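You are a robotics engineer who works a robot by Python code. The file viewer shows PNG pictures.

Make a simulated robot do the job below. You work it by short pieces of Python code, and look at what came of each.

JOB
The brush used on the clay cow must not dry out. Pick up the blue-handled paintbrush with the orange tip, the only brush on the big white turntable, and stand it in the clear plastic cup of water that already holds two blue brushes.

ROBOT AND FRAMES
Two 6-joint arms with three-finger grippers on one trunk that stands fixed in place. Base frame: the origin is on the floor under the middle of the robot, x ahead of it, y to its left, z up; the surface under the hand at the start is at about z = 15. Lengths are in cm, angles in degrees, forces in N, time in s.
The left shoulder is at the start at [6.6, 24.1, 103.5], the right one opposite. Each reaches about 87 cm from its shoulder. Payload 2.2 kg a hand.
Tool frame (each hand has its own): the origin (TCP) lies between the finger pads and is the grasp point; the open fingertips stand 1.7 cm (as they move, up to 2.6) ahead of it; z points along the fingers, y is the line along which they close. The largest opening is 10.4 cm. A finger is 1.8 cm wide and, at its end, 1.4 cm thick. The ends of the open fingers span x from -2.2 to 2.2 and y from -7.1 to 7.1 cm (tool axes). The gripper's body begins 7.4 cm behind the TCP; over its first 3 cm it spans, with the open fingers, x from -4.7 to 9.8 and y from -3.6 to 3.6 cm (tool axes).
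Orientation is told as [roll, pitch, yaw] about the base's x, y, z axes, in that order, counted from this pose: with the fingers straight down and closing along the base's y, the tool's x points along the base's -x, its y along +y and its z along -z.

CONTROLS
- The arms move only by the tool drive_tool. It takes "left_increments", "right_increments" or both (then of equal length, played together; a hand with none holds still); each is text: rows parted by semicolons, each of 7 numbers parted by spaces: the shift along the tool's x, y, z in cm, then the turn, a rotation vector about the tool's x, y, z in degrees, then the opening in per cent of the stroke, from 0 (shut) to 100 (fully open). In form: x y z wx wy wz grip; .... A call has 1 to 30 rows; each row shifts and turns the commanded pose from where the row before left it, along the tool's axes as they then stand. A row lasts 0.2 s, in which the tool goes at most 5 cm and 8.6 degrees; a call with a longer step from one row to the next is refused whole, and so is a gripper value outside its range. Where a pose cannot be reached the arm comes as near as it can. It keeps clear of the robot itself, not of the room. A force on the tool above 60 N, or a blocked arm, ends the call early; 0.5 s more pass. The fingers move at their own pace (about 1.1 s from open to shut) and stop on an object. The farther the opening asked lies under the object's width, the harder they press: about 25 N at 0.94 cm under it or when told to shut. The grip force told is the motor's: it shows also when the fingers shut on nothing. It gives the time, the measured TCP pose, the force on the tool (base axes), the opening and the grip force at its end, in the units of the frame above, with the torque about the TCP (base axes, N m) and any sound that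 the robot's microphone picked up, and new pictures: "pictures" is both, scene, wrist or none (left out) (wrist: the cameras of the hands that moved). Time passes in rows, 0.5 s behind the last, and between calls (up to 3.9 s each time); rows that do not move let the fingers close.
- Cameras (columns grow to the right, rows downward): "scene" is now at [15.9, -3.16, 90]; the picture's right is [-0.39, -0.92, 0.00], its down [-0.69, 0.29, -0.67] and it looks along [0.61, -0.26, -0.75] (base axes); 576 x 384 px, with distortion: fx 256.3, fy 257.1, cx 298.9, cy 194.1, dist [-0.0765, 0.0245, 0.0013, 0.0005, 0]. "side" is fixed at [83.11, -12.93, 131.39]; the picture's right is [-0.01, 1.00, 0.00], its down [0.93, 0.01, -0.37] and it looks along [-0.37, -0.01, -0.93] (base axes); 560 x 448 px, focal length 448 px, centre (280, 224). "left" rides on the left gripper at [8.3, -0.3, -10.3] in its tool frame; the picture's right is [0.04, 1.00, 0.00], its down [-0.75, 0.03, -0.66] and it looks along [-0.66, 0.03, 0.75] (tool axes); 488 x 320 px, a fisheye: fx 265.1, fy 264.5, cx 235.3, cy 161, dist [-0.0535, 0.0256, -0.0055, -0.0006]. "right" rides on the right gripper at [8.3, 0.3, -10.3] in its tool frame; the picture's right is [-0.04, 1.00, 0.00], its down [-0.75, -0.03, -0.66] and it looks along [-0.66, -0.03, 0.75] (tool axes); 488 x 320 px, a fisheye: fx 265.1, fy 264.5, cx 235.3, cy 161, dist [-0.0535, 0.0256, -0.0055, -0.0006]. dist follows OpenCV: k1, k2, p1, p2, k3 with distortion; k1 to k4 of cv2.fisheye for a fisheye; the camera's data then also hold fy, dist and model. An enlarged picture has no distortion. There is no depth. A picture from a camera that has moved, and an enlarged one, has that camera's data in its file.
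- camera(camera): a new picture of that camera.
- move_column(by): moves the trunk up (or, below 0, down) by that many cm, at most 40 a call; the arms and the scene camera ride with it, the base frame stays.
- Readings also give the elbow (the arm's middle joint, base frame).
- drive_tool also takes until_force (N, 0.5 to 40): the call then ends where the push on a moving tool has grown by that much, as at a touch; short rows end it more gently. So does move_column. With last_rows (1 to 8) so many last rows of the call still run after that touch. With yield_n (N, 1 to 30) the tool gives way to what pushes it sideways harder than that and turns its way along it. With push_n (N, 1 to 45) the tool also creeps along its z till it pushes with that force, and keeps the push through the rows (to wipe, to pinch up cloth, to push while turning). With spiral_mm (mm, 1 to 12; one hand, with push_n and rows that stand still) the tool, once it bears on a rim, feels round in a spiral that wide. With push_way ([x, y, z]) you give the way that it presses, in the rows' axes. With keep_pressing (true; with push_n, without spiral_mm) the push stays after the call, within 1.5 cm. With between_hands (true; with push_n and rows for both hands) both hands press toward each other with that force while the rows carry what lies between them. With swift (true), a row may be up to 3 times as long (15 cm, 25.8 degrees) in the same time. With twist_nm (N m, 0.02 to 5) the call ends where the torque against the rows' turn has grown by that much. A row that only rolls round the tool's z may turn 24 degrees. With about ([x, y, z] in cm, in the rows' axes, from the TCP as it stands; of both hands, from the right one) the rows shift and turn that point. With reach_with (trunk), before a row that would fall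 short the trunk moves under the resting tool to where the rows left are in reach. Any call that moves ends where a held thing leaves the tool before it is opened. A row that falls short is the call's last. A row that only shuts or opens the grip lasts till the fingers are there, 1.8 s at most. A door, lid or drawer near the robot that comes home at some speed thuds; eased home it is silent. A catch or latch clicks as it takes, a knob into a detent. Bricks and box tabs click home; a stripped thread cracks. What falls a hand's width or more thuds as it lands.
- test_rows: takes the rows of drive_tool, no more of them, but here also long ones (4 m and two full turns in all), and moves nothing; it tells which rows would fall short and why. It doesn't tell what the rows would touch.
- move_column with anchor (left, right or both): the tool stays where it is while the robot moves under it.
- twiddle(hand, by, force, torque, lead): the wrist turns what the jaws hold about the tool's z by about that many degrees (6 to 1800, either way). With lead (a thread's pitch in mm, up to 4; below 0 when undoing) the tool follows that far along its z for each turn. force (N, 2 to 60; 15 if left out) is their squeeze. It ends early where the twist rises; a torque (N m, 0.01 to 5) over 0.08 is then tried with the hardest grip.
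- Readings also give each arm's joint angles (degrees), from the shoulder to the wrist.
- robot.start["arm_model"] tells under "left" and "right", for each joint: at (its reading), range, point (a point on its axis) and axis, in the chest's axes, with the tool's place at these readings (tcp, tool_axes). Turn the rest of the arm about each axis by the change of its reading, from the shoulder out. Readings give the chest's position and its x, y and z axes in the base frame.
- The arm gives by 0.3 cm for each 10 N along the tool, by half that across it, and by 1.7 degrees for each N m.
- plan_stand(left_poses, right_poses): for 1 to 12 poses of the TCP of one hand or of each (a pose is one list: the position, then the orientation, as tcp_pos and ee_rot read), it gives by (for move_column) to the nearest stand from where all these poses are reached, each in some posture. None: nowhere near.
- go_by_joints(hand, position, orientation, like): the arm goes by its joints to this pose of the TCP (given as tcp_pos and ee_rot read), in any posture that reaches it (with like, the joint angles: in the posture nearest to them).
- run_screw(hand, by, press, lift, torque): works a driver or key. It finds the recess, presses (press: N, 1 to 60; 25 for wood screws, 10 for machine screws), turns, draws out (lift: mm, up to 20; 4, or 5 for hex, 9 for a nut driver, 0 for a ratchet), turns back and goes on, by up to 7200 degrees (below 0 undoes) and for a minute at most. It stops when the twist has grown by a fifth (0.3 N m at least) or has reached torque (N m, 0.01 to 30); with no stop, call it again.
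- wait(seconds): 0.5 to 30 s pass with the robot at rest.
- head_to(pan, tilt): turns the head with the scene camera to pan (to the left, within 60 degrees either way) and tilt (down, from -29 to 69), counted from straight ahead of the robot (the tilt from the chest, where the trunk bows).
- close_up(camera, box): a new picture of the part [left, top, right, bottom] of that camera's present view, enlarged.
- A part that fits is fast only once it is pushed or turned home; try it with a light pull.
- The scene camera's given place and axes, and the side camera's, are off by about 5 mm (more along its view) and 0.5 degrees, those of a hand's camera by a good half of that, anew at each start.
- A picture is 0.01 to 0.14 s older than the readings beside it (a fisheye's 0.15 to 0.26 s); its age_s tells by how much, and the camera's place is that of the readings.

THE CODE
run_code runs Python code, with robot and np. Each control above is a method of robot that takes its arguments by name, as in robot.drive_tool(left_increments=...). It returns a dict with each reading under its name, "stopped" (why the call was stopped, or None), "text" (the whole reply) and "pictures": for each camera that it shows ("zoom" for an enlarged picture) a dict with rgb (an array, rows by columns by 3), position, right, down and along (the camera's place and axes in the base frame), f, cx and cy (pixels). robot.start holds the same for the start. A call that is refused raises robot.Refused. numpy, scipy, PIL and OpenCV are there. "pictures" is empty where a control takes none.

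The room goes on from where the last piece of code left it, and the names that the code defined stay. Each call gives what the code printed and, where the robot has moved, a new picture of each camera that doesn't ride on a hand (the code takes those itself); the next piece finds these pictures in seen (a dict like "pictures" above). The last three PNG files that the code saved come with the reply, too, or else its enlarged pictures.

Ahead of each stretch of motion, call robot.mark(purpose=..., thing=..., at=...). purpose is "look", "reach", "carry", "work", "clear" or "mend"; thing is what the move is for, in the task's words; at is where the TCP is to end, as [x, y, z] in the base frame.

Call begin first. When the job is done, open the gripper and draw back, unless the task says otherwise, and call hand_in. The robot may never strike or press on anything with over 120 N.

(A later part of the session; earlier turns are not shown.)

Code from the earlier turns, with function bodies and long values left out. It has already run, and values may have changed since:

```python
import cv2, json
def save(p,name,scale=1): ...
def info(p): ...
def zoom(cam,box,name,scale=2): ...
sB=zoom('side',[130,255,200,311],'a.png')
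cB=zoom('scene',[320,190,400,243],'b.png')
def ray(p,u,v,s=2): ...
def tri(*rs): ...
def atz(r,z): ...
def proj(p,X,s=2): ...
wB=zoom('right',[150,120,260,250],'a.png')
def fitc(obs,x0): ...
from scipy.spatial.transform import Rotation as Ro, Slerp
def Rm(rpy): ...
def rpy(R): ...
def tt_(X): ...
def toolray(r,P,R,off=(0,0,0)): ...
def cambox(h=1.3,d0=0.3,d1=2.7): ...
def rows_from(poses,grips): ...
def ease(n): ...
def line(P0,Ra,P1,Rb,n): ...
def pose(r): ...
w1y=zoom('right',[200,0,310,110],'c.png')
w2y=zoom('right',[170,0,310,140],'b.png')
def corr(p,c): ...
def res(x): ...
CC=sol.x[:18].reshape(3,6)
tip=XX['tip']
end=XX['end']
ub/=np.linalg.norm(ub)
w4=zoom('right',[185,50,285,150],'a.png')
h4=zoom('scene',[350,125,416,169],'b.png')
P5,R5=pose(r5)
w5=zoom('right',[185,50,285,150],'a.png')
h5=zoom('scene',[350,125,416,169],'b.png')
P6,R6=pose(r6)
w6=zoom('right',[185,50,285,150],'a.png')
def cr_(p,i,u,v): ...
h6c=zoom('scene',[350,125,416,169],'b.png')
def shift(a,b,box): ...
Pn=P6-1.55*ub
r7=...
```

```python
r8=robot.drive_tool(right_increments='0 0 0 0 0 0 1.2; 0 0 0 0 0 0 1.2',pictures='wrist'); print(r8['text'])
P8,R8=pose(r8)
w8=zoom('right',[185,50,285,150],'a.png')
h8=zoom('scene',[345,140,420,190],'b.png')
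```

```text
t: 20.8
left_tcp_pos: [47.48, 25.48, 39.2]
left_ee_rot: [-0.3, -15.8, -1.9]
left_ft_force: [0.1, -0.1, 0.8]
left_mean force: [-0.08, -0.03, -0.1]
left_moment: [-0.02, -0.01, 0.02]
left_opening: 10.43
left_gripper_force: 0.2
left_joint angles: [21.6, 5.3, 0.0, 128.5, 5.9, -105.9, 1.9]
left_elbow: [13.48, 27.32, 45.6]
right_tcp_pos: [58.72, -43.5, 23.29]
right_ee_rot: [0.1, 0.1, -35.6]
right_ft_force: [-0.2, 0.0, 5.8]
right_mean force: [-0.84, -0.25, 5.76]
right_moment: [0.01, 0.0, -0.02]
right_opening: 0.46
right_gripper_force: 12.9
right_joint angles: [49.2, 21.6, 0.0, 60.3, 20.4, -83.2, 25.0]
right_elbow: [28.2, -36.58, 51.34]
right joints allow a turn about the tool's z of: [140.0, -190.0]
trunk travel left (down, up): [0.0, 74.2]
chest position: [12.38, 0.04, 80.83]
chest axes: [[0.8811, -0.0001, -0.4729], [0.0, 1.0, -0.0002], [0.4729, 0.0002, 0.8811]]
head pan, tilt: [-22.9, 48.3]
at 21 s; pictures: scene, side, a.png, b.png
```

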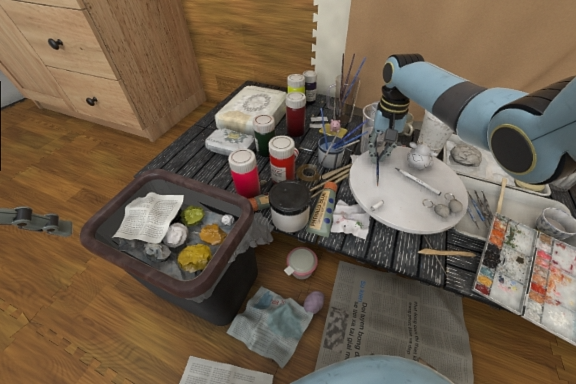

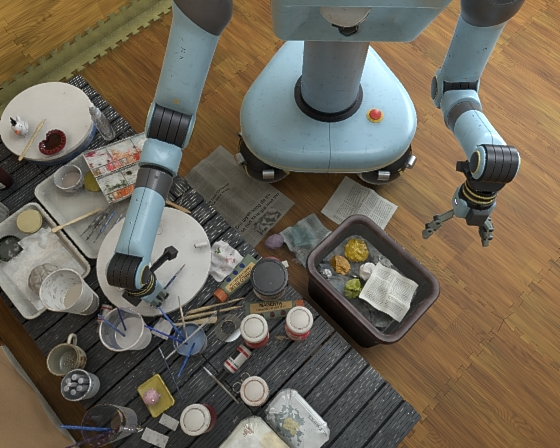

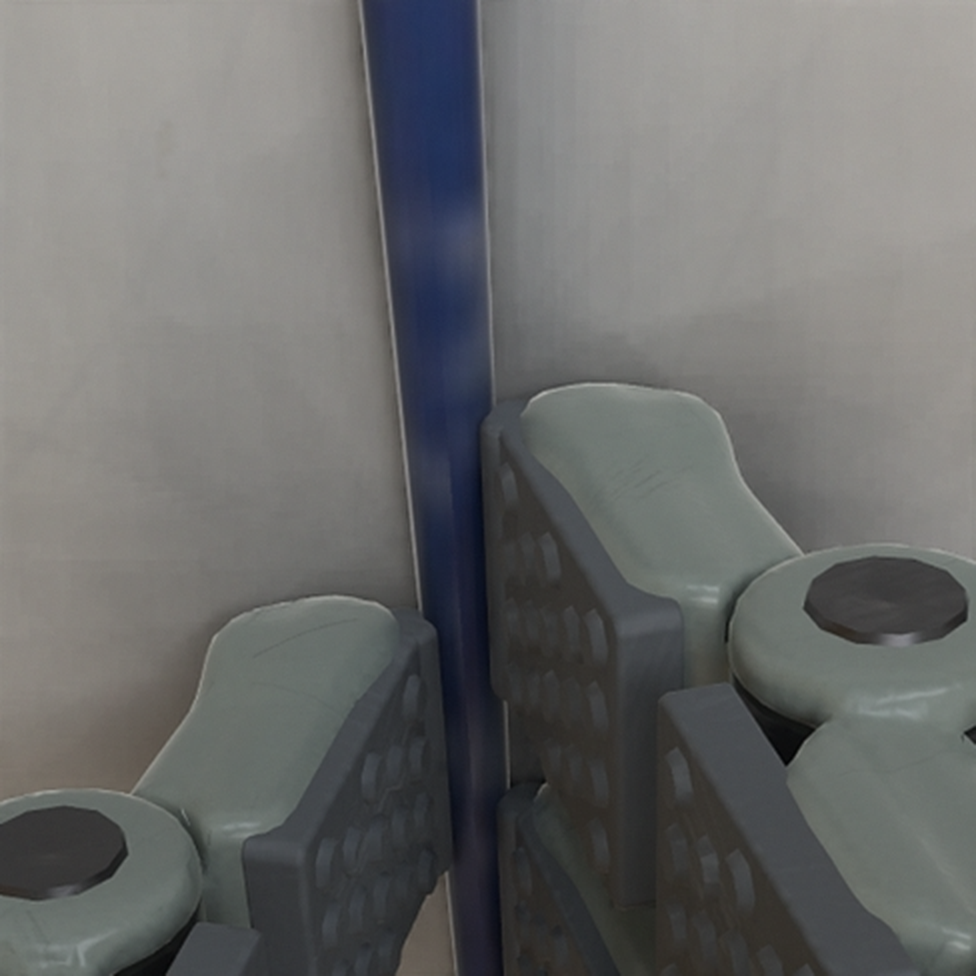

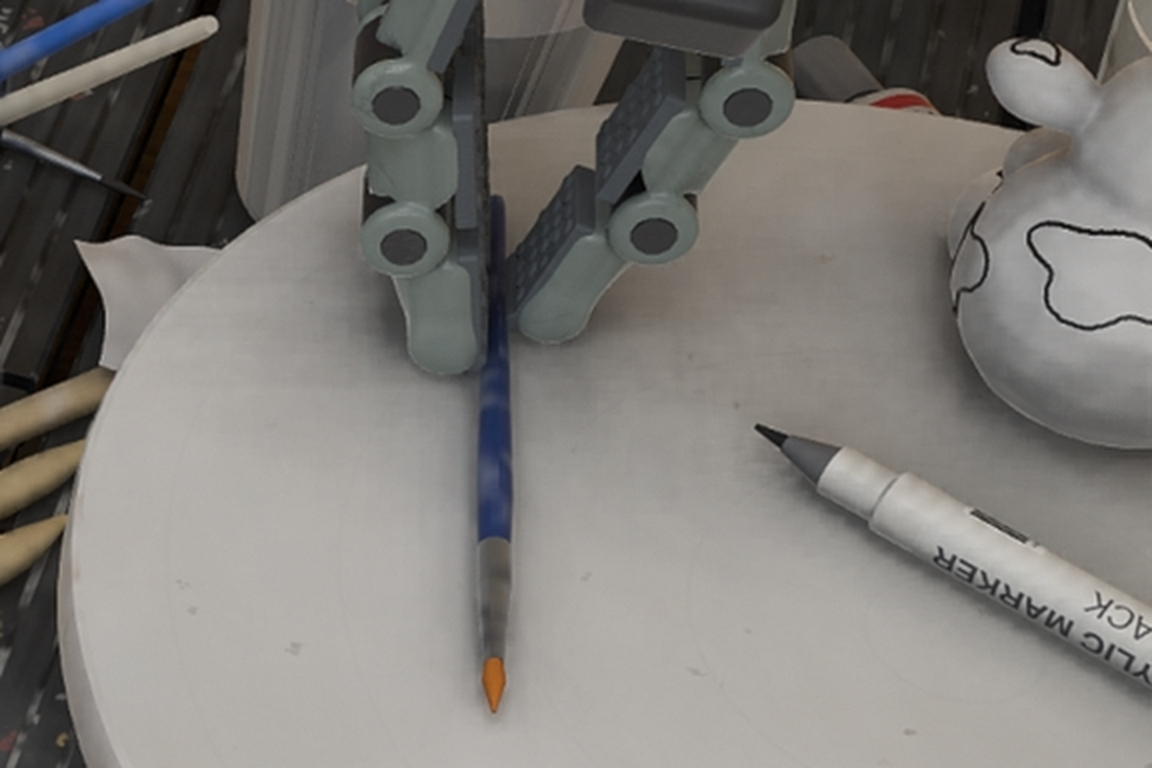

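```python
robot.mark(purpose='carry',thing='blue-handled paintbrush to the clear plastic cup of water',at=[67.7,-47.7,30.0])
r9=robot.drive_tool(right_increments='0 0 -0.25 0 0 0 1.2; 0 -0.05 -0.6 0 0 0 1.2; 0 -0.05 -0.9 0 0 0 1.2; 0 0 -0.8 0 0 0 1.2',pictures='wrist'); print(r9['text'])
P9,R9=pose(r9)
w9=zoom('right',[185,50,285,150],'a.png')
h9=zoom('scene',[345,135,420,185],'b.png')
s9=zoom('side',[130,255,200,311],'c.png')
```

```text
t: 21.9
left_tcp_pos: [47.5, 25.46, 39.21]
left_ee_rot: [-0.3, -15.8, -2.0]
left_ft_force: [-0.8, -0.2, 1.1]
left_moment: [0.02, 0.02, 0.0]
left_opening: 10.43
left_gripper_force: 0.1
left_joint angles: [21.7, 5.3, 0.0, 128.5, 5.9, -105.9, 1.9]
left_elbow: [13.48, 27.32, 45.6]
right_tcp_pos: [58.53, -43.38, 25.25]
right_ee_rot: [0.1, 0.1, -35.6]
right_ft_force: [-0.2, 0.3, -0.1]
right_moment: [0.0, 0.03, -0.01]
right_opening: 0.0
right_gripper_force: 0.1
right_joint angles: [47.9, 22.6, 0.0, 65.5, 21.3, -86.9, 26.4]
right_elbow: [27.38, -37.19, 50.94]
right joints allow a turn about the tool's z of: [140.0, -190.0]
trunk travel left (down, up): [0.0, 74.2]
chest position: [12.41, 0.01, 80.82]
chest axes: [[0.8809, 0.0, -0.4733], [0.0, 1.0, 0.0001], [0.4733, -0.0001, 0.8809]]
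head pan, tilt: [-22.9, 48.3]
stopped in row 4 (right hand): the held thing left the tool; the commanded pose is now the measured one
at 22 s; pictures: scene, side, a.png, b.png, c.png
```

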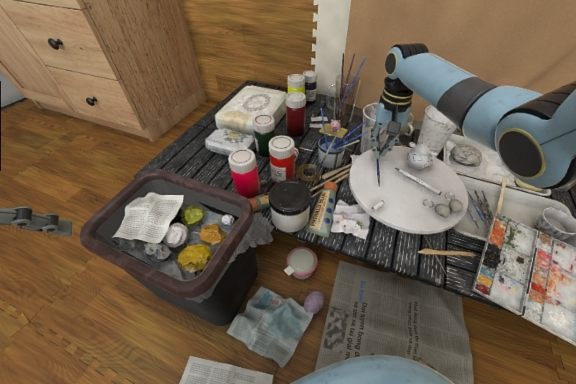

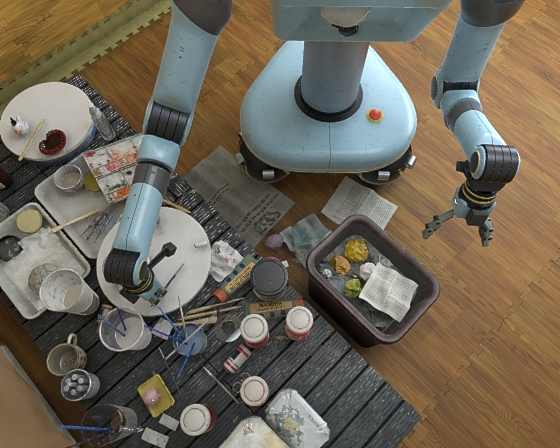

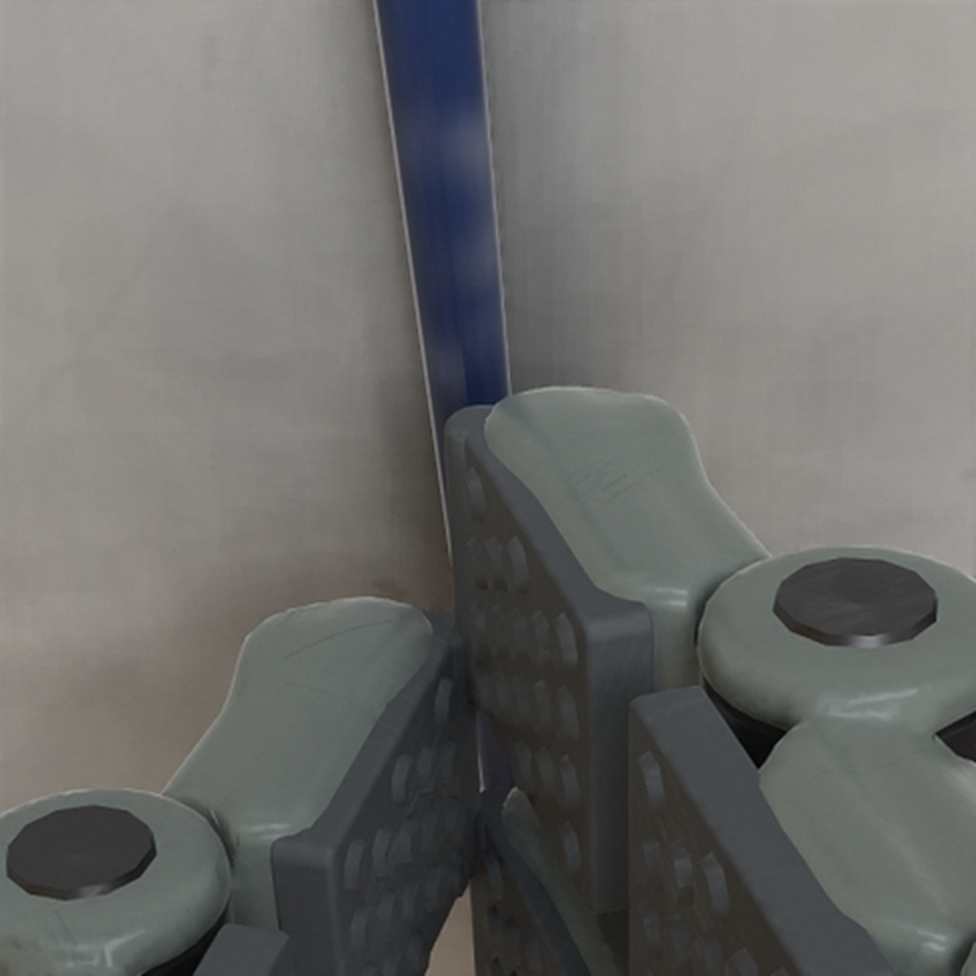

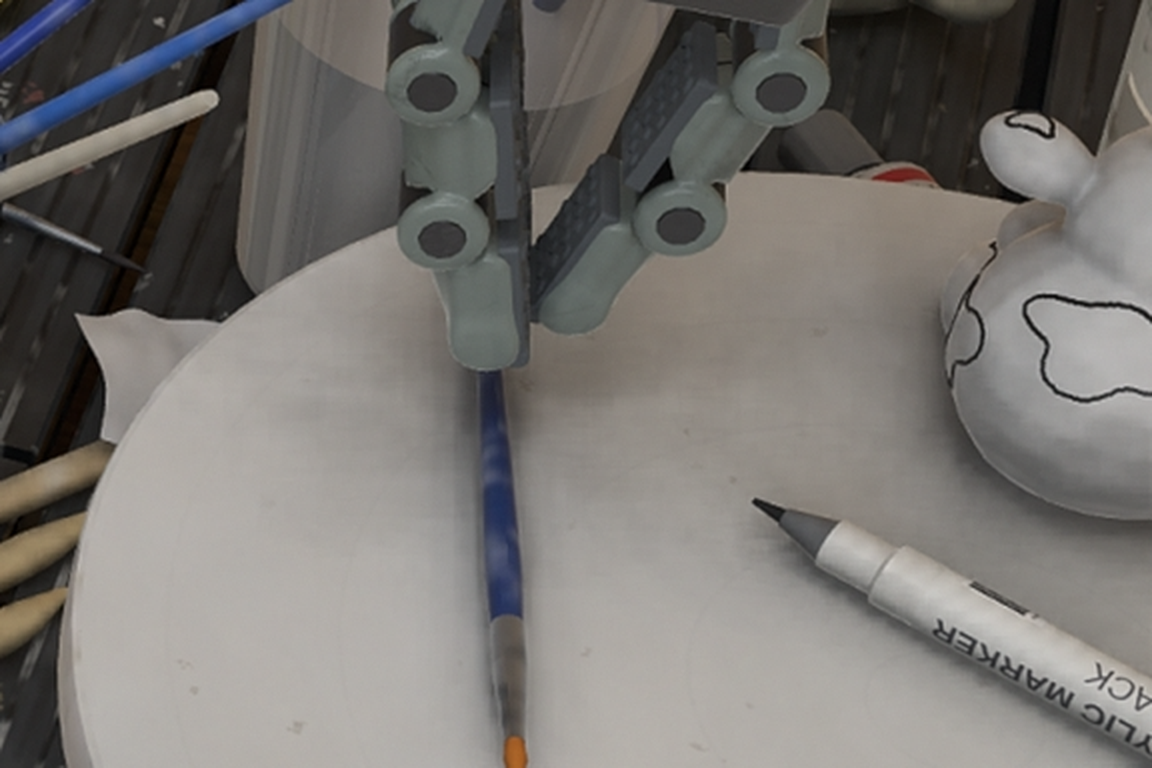

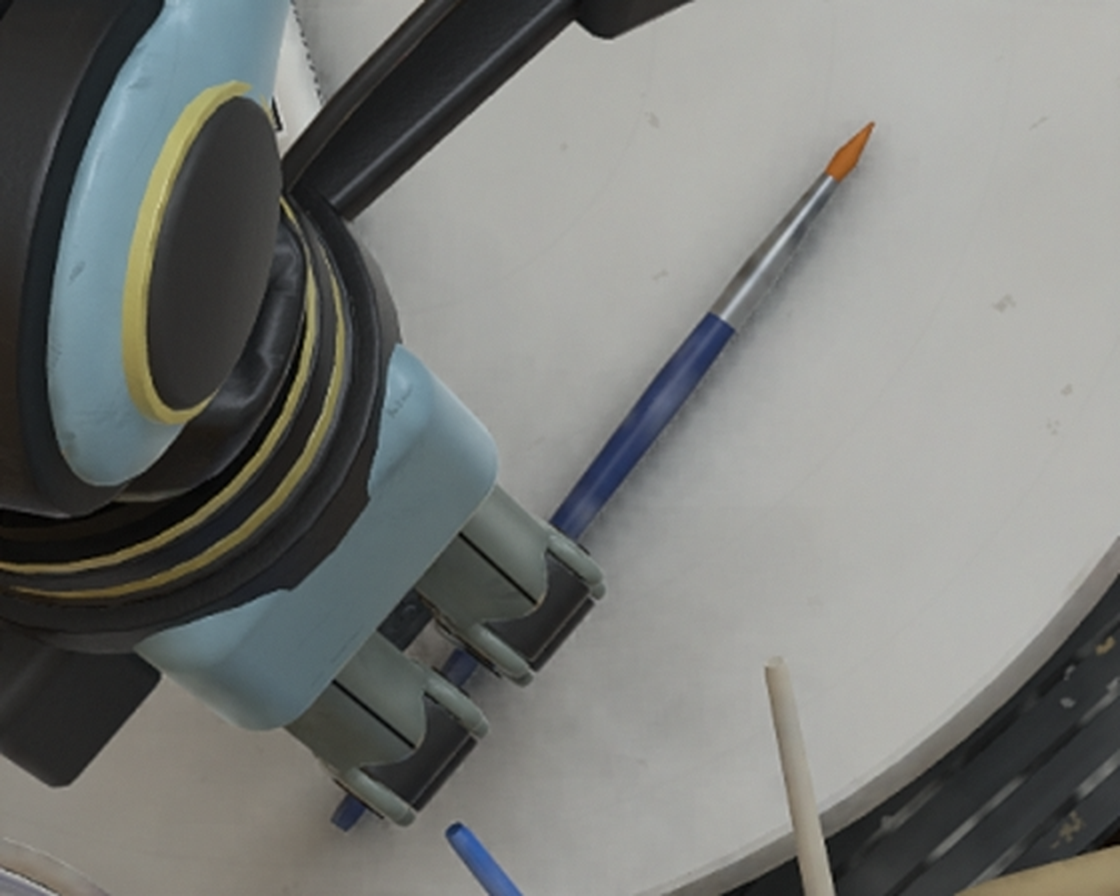

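```python
h9b=zoom('scene',[350,148,410,188],'b.png')
w9b=zoom('right',[195,0,275,80],'a.png')
def profile(p,ci,A,B,ss):
    q=corr(p,CC[ci]); u=(B-A)/np.linalg.norm(B-A); out=[]
    from scipy.ndimage import map_coordinates
    img=p['rgb'][:,:,0].astype(float)
    for s in ss:
        X=A+u*s; vd=X-q['position']; n=np.cross(u,vd); n/=np.linalg.norm(n)
        t=np.linspace(-0.8,0.8,321); uv=proj(q,X+t[:,None]*n,1)
        if uv.min()<1 or uv[:,1].max()>img.shape[0]-2: continue
        val=map_coordinates(img,[uv[:,1]-.5,uv[:,0]-.5],order=1)
        th=(np.percentile(val,15)+np.percentile(val,60))/2
        k=np.where(val<th)[0]; out.append((s,round(t[k[-1]]-t[k[0]],3),round((t[k[-1]]+t[k[0]])/2,2)))
    return out
ss=np.arange(0.3,9.6,0.5)
for nm,p,ci in(('w2y',w2y,2),('sB',sB,0),('wB',wB,2)):
    print(nm,[(round(float(a),1),float(b)) for a,b,c in profile(p,ci,end,tip,ss)])
tip9=atz(cr_(s9,0,873,122),21.15); end9=atz(cr_(s9,0,338,826),21.0); print(tip9,end9,atz(cr_(sB,0,878,146),21.15),atz(cr_(sB,0,304,824),21.0))
print([(round(float(a),1),float(b),float(c)) for a,b,c in profile(w9b,2,end9,tip9,ss)])
```

```text
w2y [(0.3, 0.39), (0.8, 0.4), (1.3, 0.415), (1.8, 0.44), (2.3, 0.45), (2.8, 0.48), (3.3, 0.465), (3.8, 0.48), (4.3, 0.5), (4.8, 0.515), (5.3, 0.52), (5.8, 0.535), (6.3, 0.55), (6.8, 0.565), (7.3, 0.58), (7.8, 0.59)]
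sB [(0.3, 0.46), (0.8, 0.41), (1.3, 0.435), (1.8, 0.54), (2.3, 0.47), (2.8, 0.58), (3.3, 0.495), (3.8, 0.51), (4.3, 0.585), (4.8, 0.55), (5.3, 0.605), (5.8, 0.575), (6.3, 0.585), (6.8, 0.665), (7.3, 0.595), (7.8, 0.615), (8.3, 0.68), (8.8, 0.69), (9.3, 0.64)]
wB [(0.3, 0.385), (0.8, 0.405), (1.3, 0.47), (1.8, 0.48), (2.3, 0.455), (2.8, 0.56), (3.3, 0.54), (3.8, 0.565), (4.3, 0.62), (4.8, 0.595), (5.3, 0.6), (5.8, 0.635), (6.3, 0.595), (6.8, 0.67), (7.3, 0.73), (7.8, 0.705), (8.3, 0.745), (8.8, 0.735), (9.3, 0.695)]
[ 49.66062365 -37.49088456  21.15      ] [ 61.05467846 -44.70259021  21.        ] [ 50.05877165 -37.37309942  21.15      ] [ 61.03182051 -45.23076791  21.        ]
[(5.3, 0.51, 0.04), (5.8, 0.575, 0.06), (6.3, 0.555, 0.03), (6.8, 0.575, 0.03), (7.3, 0.59, 0.03), (7.8, 0.605, 0.03), (8.3, 0.62, 0.03), (8.8, 0.635, 0.05), (9.3, 0.59, 0.05)]
at 22 s; pictures: b.png, a.png
```

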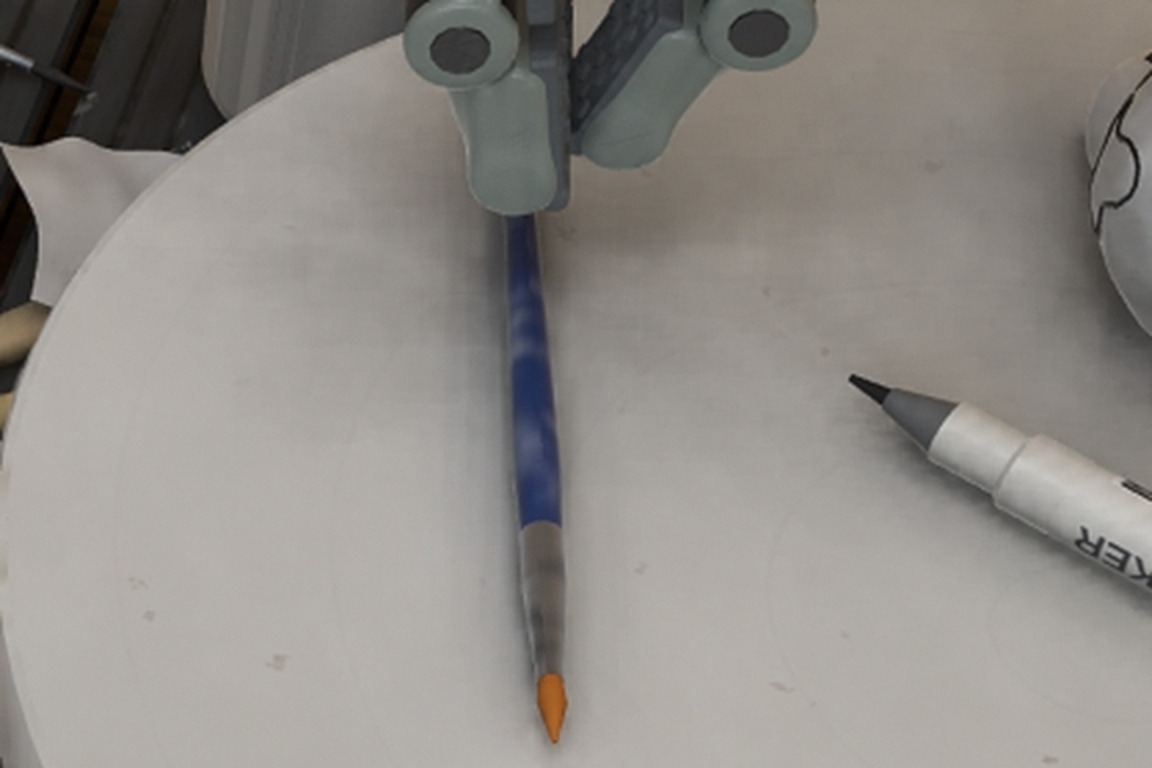

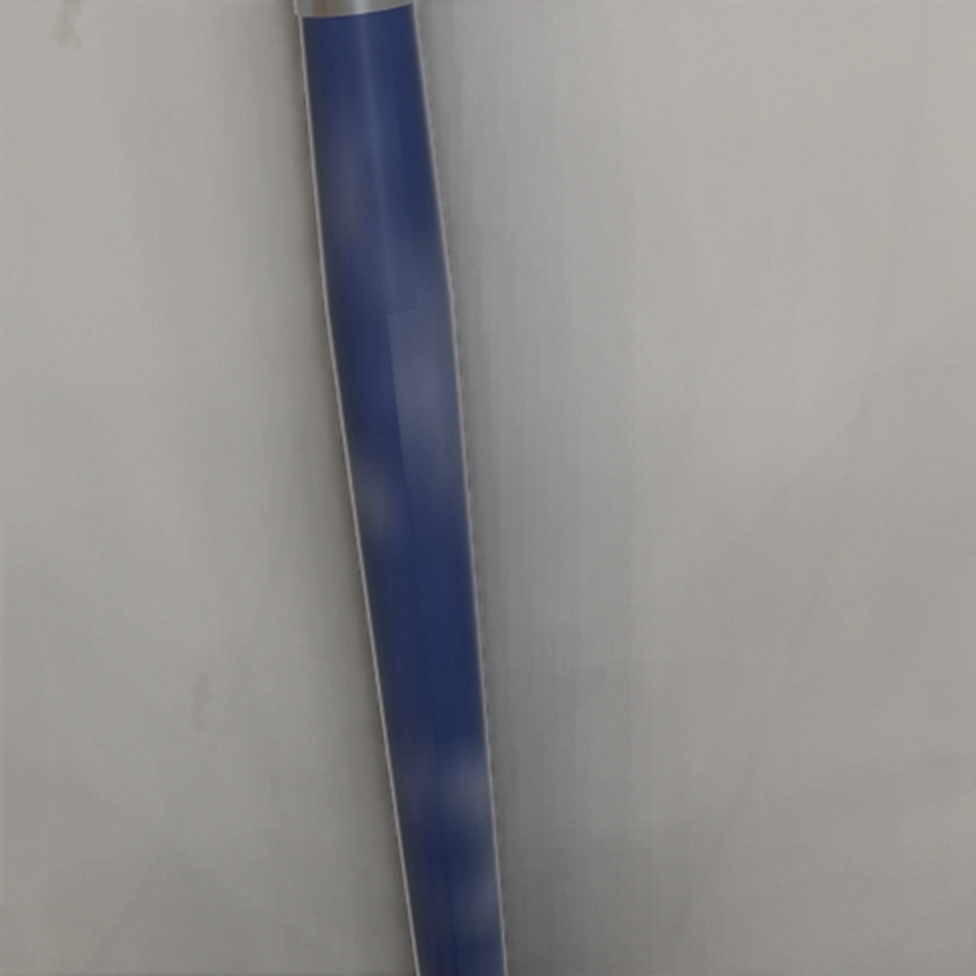

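```python
ub=(end9-tip9); ub[2]=0; ub/=np.linalg.norm(ub); vb=np.array([-ub[1],ub[0],0]); yawb=np.degrees(np.arctan2(ub[1],ub[0])); print(yawb)
G=end9-8.05*ub; Pn=np.array([G[0],G[1],23.75]); Rg=Rm([0,0,yawb])
robot.mark(purpose='mend',thing='blue-handled paintbrush with the orange tip',at=[float(G[0]),float(G[1]),23.2])
n=6; e=ease(n); sl=Slerp([0,1],Ro.from_matrix([R9,Rg])); poses=[]
for s in e:
    a=min(1,s/0.9); poses.append((np.r_[P9[:2]+(Pn-P9)[:2]*a,P9[2]+(Pn[2]-P9[2])*s**2.5],sl(a).as_matrix()))
r10=robot.drive_tool(right_increments=rows_from(poses,[12]*n),pictures='wrist'); print(r10['text'])
P10,R10=pose(r10); print(R10.T@(G-P10))
w10=zoom('right',[185,50,285,150],'a.png')
h10=zoom('scene',[345,140,420,190],'b.png')
```

```text
-32.331185816840154
t: 23.3
left_tcp_pos: [47.5, 25.47, 39.2]
left_ee_rot: [-0.2, -15.8, -2.0]
left_ft_force: [-0.7, -0.2, -0.6]
left_moment: [-0.03, -0.02, 0.03]
left_opening: 10.43
left_gripper_force: 0.0
left_joint angles: [21.7, 5.3, 0.0, 128.5, 5.9, -105.9, 1.8]
left_elbow: [13.48, 27.32, 45.6]
right_tcp_pos: [54.33, -40.29, 23.78]
right_ee_rot: [-0.1, -0.2, -32.4]
right_ft_force: [0.3, 0.0, 0.4]
right_moment: [0.0, 0.01, -0.02]
right_opening: 1.23
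right_gripper_force: 0.1
right_joint angles: [38.7, 21.2, 0.0, 76.5, 20.7, -87.7, 27.5]
right_elbow: [22.92, -36.75, 48.81]
right joints allow a turn about the tool's z of: [140.0, -200.0]
trunk travel left (down, up): [0.0, 74.2]
chest position: [12.41, 0.01, 80.82]
chest axes: [[0.8809, 0.0, -0.4733], [0.0, 1.0, 0.0001], [0.4733, -0.0001, 0.8809]]
head pan, tilt: [-22.9, 48.3]
[ 0.01748027 -0.12722641  2.78018221]
at 23 s; pictures: scene, side, a.png, b.png
```

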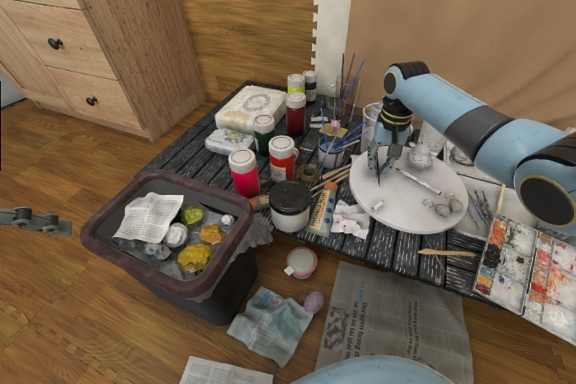

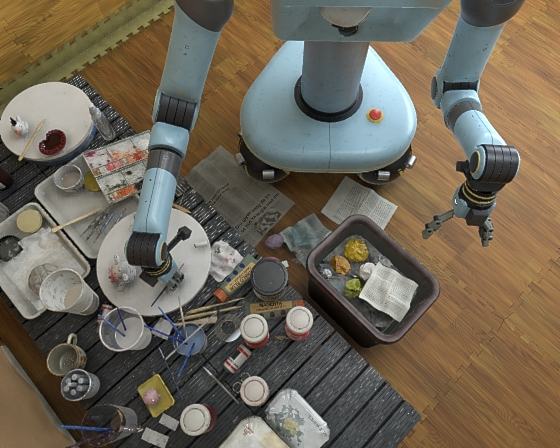

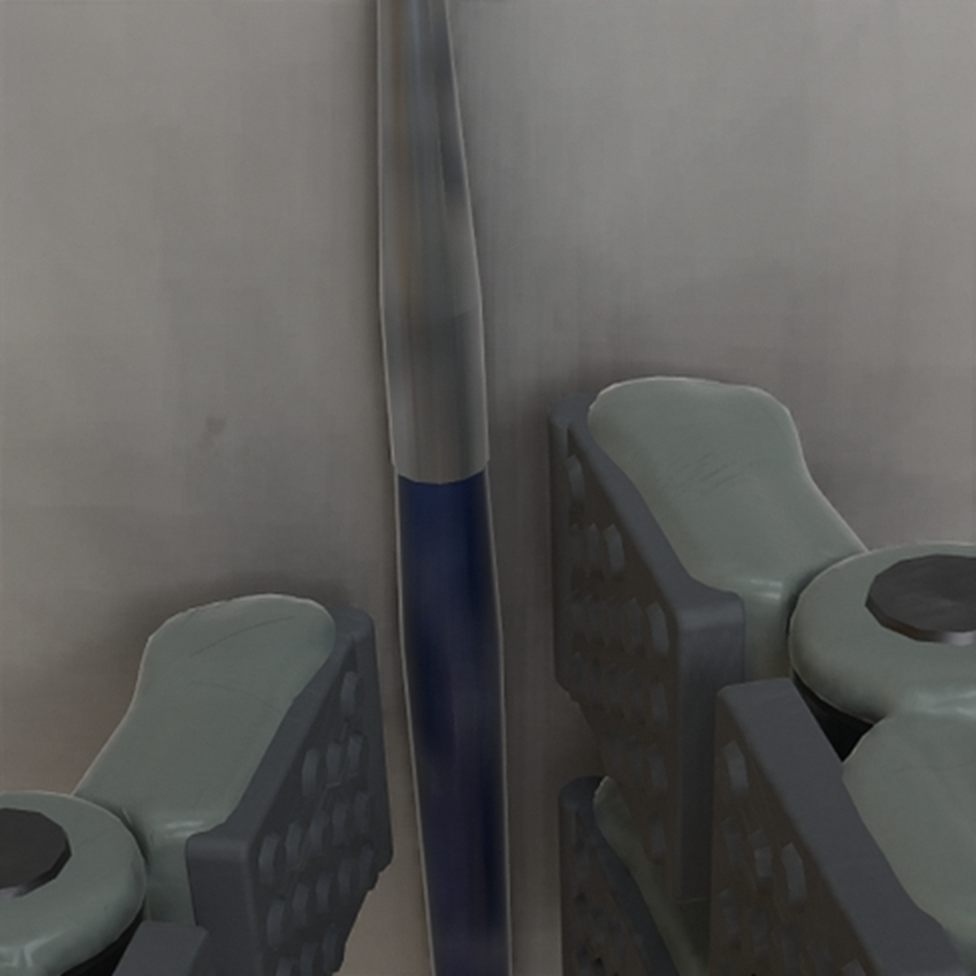

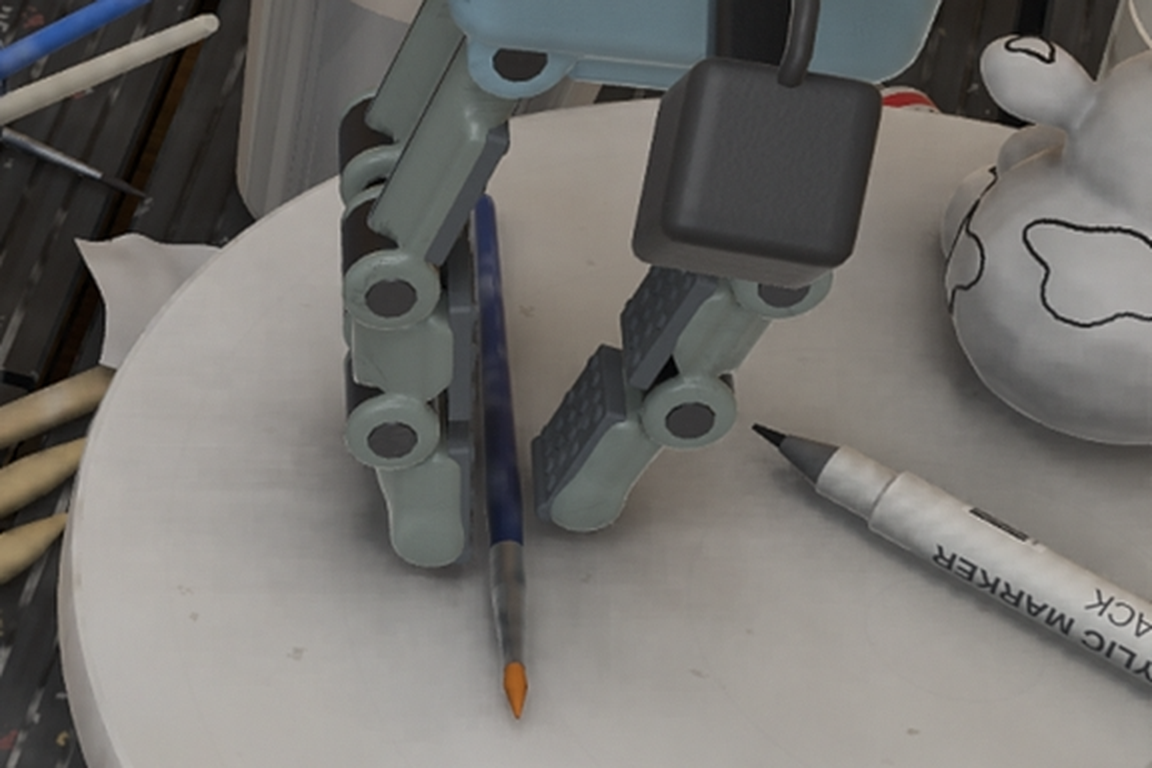

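```python
r11=robot.drive_tool(right_increments='0 -0.06 0.32 0 0 0 12; 0 0 0.25 0 0 0 12; 0 0 0.17 0 0 0 12; 0 0 0 0 0 0 12; 0 0 0 0 0 0 2.8; 0 0 0 0 0 0 2.8',pictures='wrist'); print(r11['text'])
P11,R11=pose(r11)
w11=zoom('right',[185,50,285,150],'a.png')
h11=zoom('scene',[345,140,420,190],'b.png')
```

```text
t: 24.8
left_tcp_pos: [47.47, 25.49, 39.18]
left_ee_rot: [-0.3, -15.8, -1.9]
left_ft_force: [0.2, 0.2, -0.5]
left_mean force: [0.35, -0.49, 0.25]
left_moment: [0.0, 0.03, -0.02]
left_opening: 10.43
left_gripper_force: 0.0
left_joint angles: [21.6, 5.3, 0.0, 128.4, 5.9, -105.9, 1.9]
left_elbow: [13.07, 27.29, 45.58]
right_tcp_pos: [54.26, -40.42, 23.28]
right_ee_rot: [0.0, -0.2, -32.3]
right_ft_force: [-0.3, 0.8, 7.7]
right_mean force: [-0.08, 0.46, 7.93]
right_moment: [0.06, 0.05, 0.01]
right_opening: 0.68
right_gripper_force: 10.5
right_joint angles: [38.8, 21.1, 0.0, 75.6, 20.7, -86.8, 27.2]
right_elbow: [22.92, -36.75, 48.81]
right joints allow a turn about the tool's z of: [140.0, -200.0]
trunk travel left (down, up): [0.0, 74.2]
chest position: [12.37, 0.05, 80.83]
chest axes: [[0.8812, -0.0001, -0.4728], [-0.0001, 1.0, -0.0003], [0.4728, 0.0003, 0.8812]]
head pan, tilt: [-22.9, 48.3]
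at 25 s; pictures: scene, side, a.png, b.png
```

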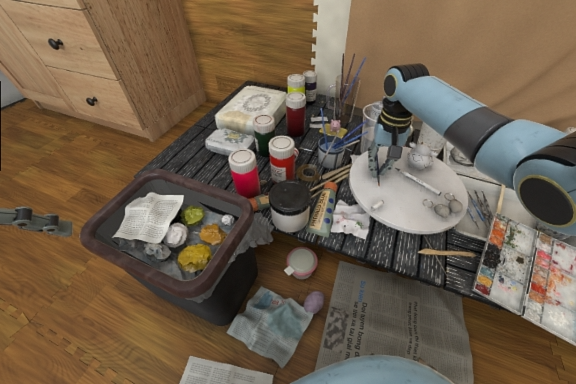

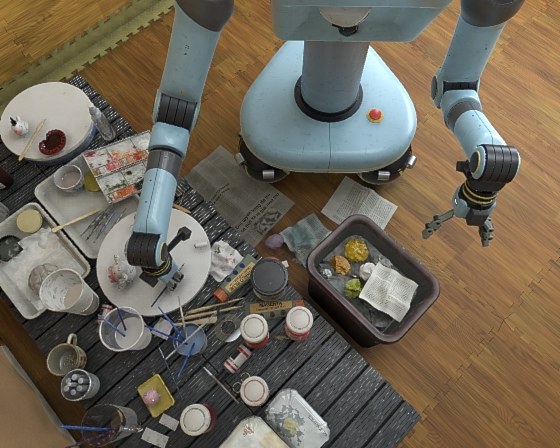

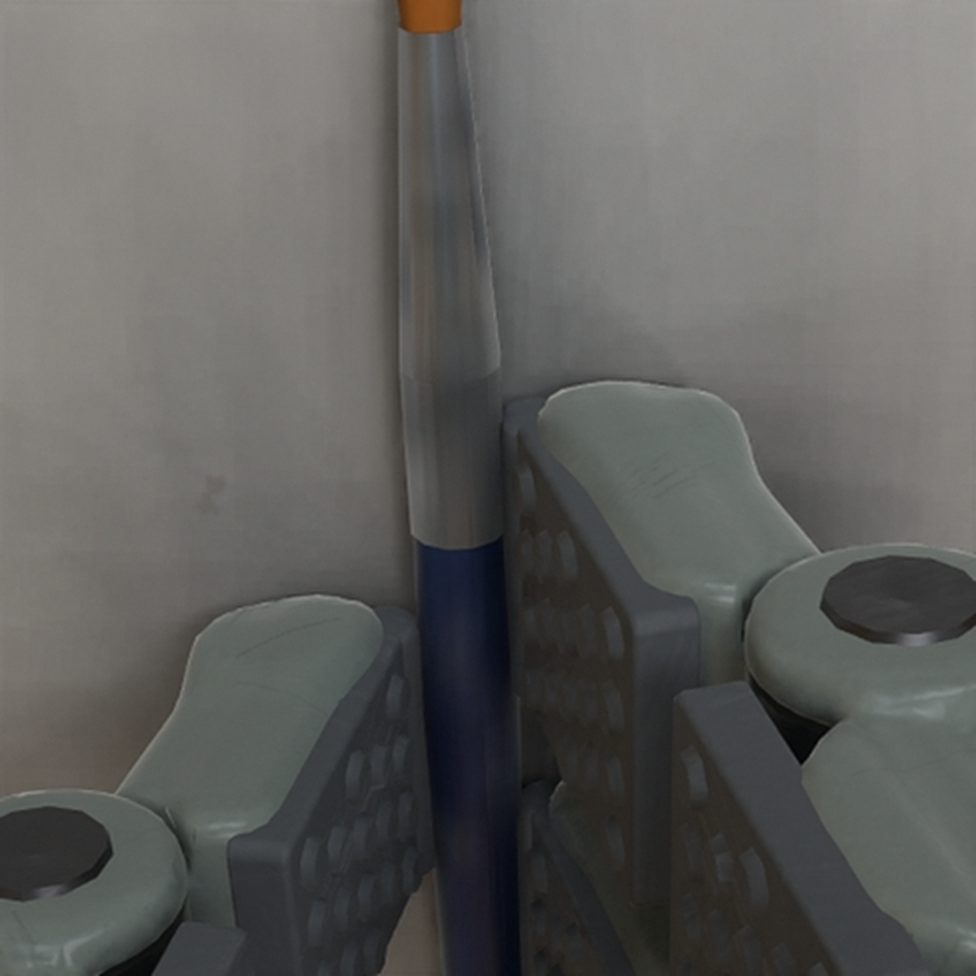

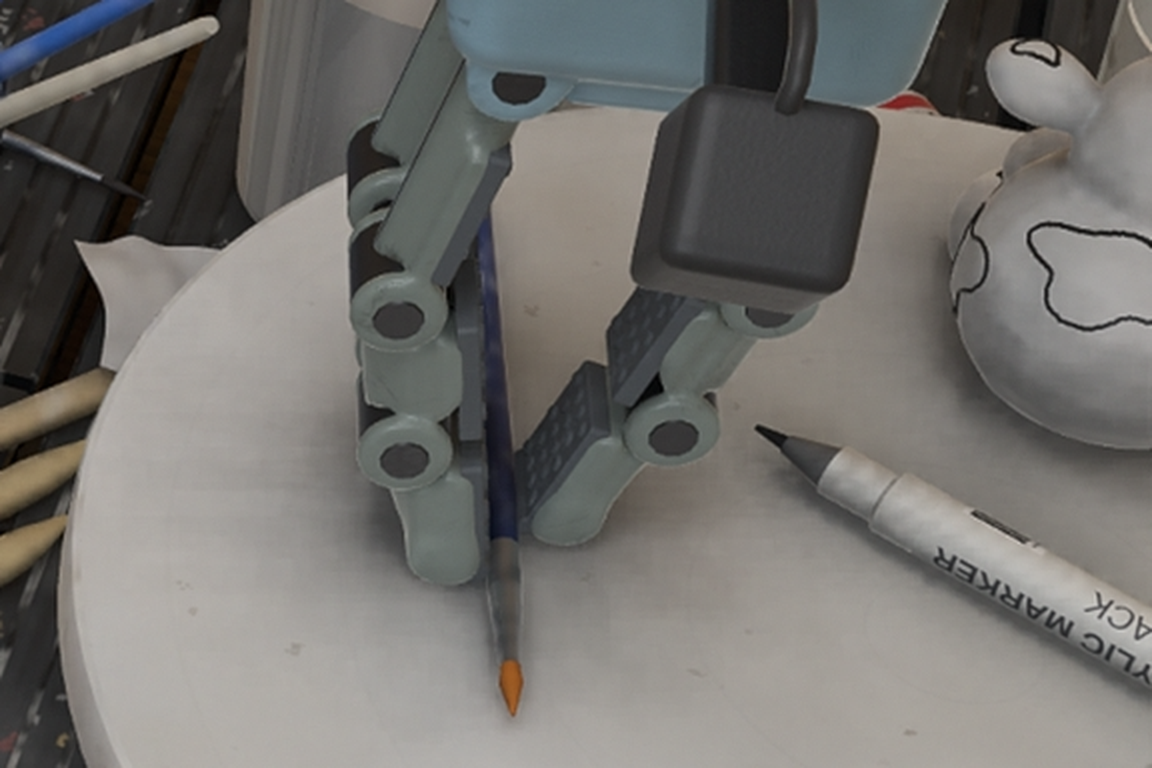

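```python
robot.mark(purpose='carry',thing='blue-handled paintbrush to the clear plastic cup of water',at=[66.8,-47.0,30.0])
r12=robot.drive_tool(right_increments='0 0 -0.25 0 0 0 2.8; 0 0 -0.5 0 0 0 2.8; 0 0 -0.9 0 0 0 2.8; 0 0 -0.8 0 0 0 2.8',pictures='wrist'); print(r12['text'])
P12,R12=pose(r12)
w12=zoom('right',[185,50,285,150],'a.png')
h12=zoom('scene',[345,140,420,190],'b.png')
s12=zoom('side',[130,255,200,311],'c.png')
```

```text
t: 26.0
left_tcp_pos: [47.5, 25.47, 39.2]
left_ee_rot: [-0.2, -15.8, -2.0]
left_ft_force: [-0.2, -0.3, 0.0]
left_moment: [0.0, 0.0, -0.01]
left_opening: 10.43
left_gripper_force: 0.1
left_joint angles: [21.7, 5.3, 0.0, 128.5, 5.9, -105.9, 1.9]
left_elbow: [13.16, 27.35, 45.46]
right_tcp_pos: [54.3, -40.54, 25.49]
right_ee_rot: [-0.1, -0.1, -32.3]
right_ft_force: [0.4, -0.2, -1.0]
right_moment: [0.02, 0.03, 0.01]
right_opening: 0.68
right_gripper_force: 10.4
right_joint angles: [38.5, 22.3, 0.0, 79.6, 21.7, -90.4, 28.4]
right_elbow: [22.91, -36.96, 49.17]
right joints allow a turn about the tool's z of: [140.0, -200.0]
trunk travel left (down, up): [0.0, 74.2]
chest position: [12.41, 0.01, 80.82]
chest axes: [[0.8809, 0.0, -0.4733], [0.0, 1.0, 0.0001], [0.4733, -0.0001, 0.8809]]
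head pan, tilt: [-22.9, 48.3]
at 26 s; pictures: scene, side, a.png, b.png, c.png
```

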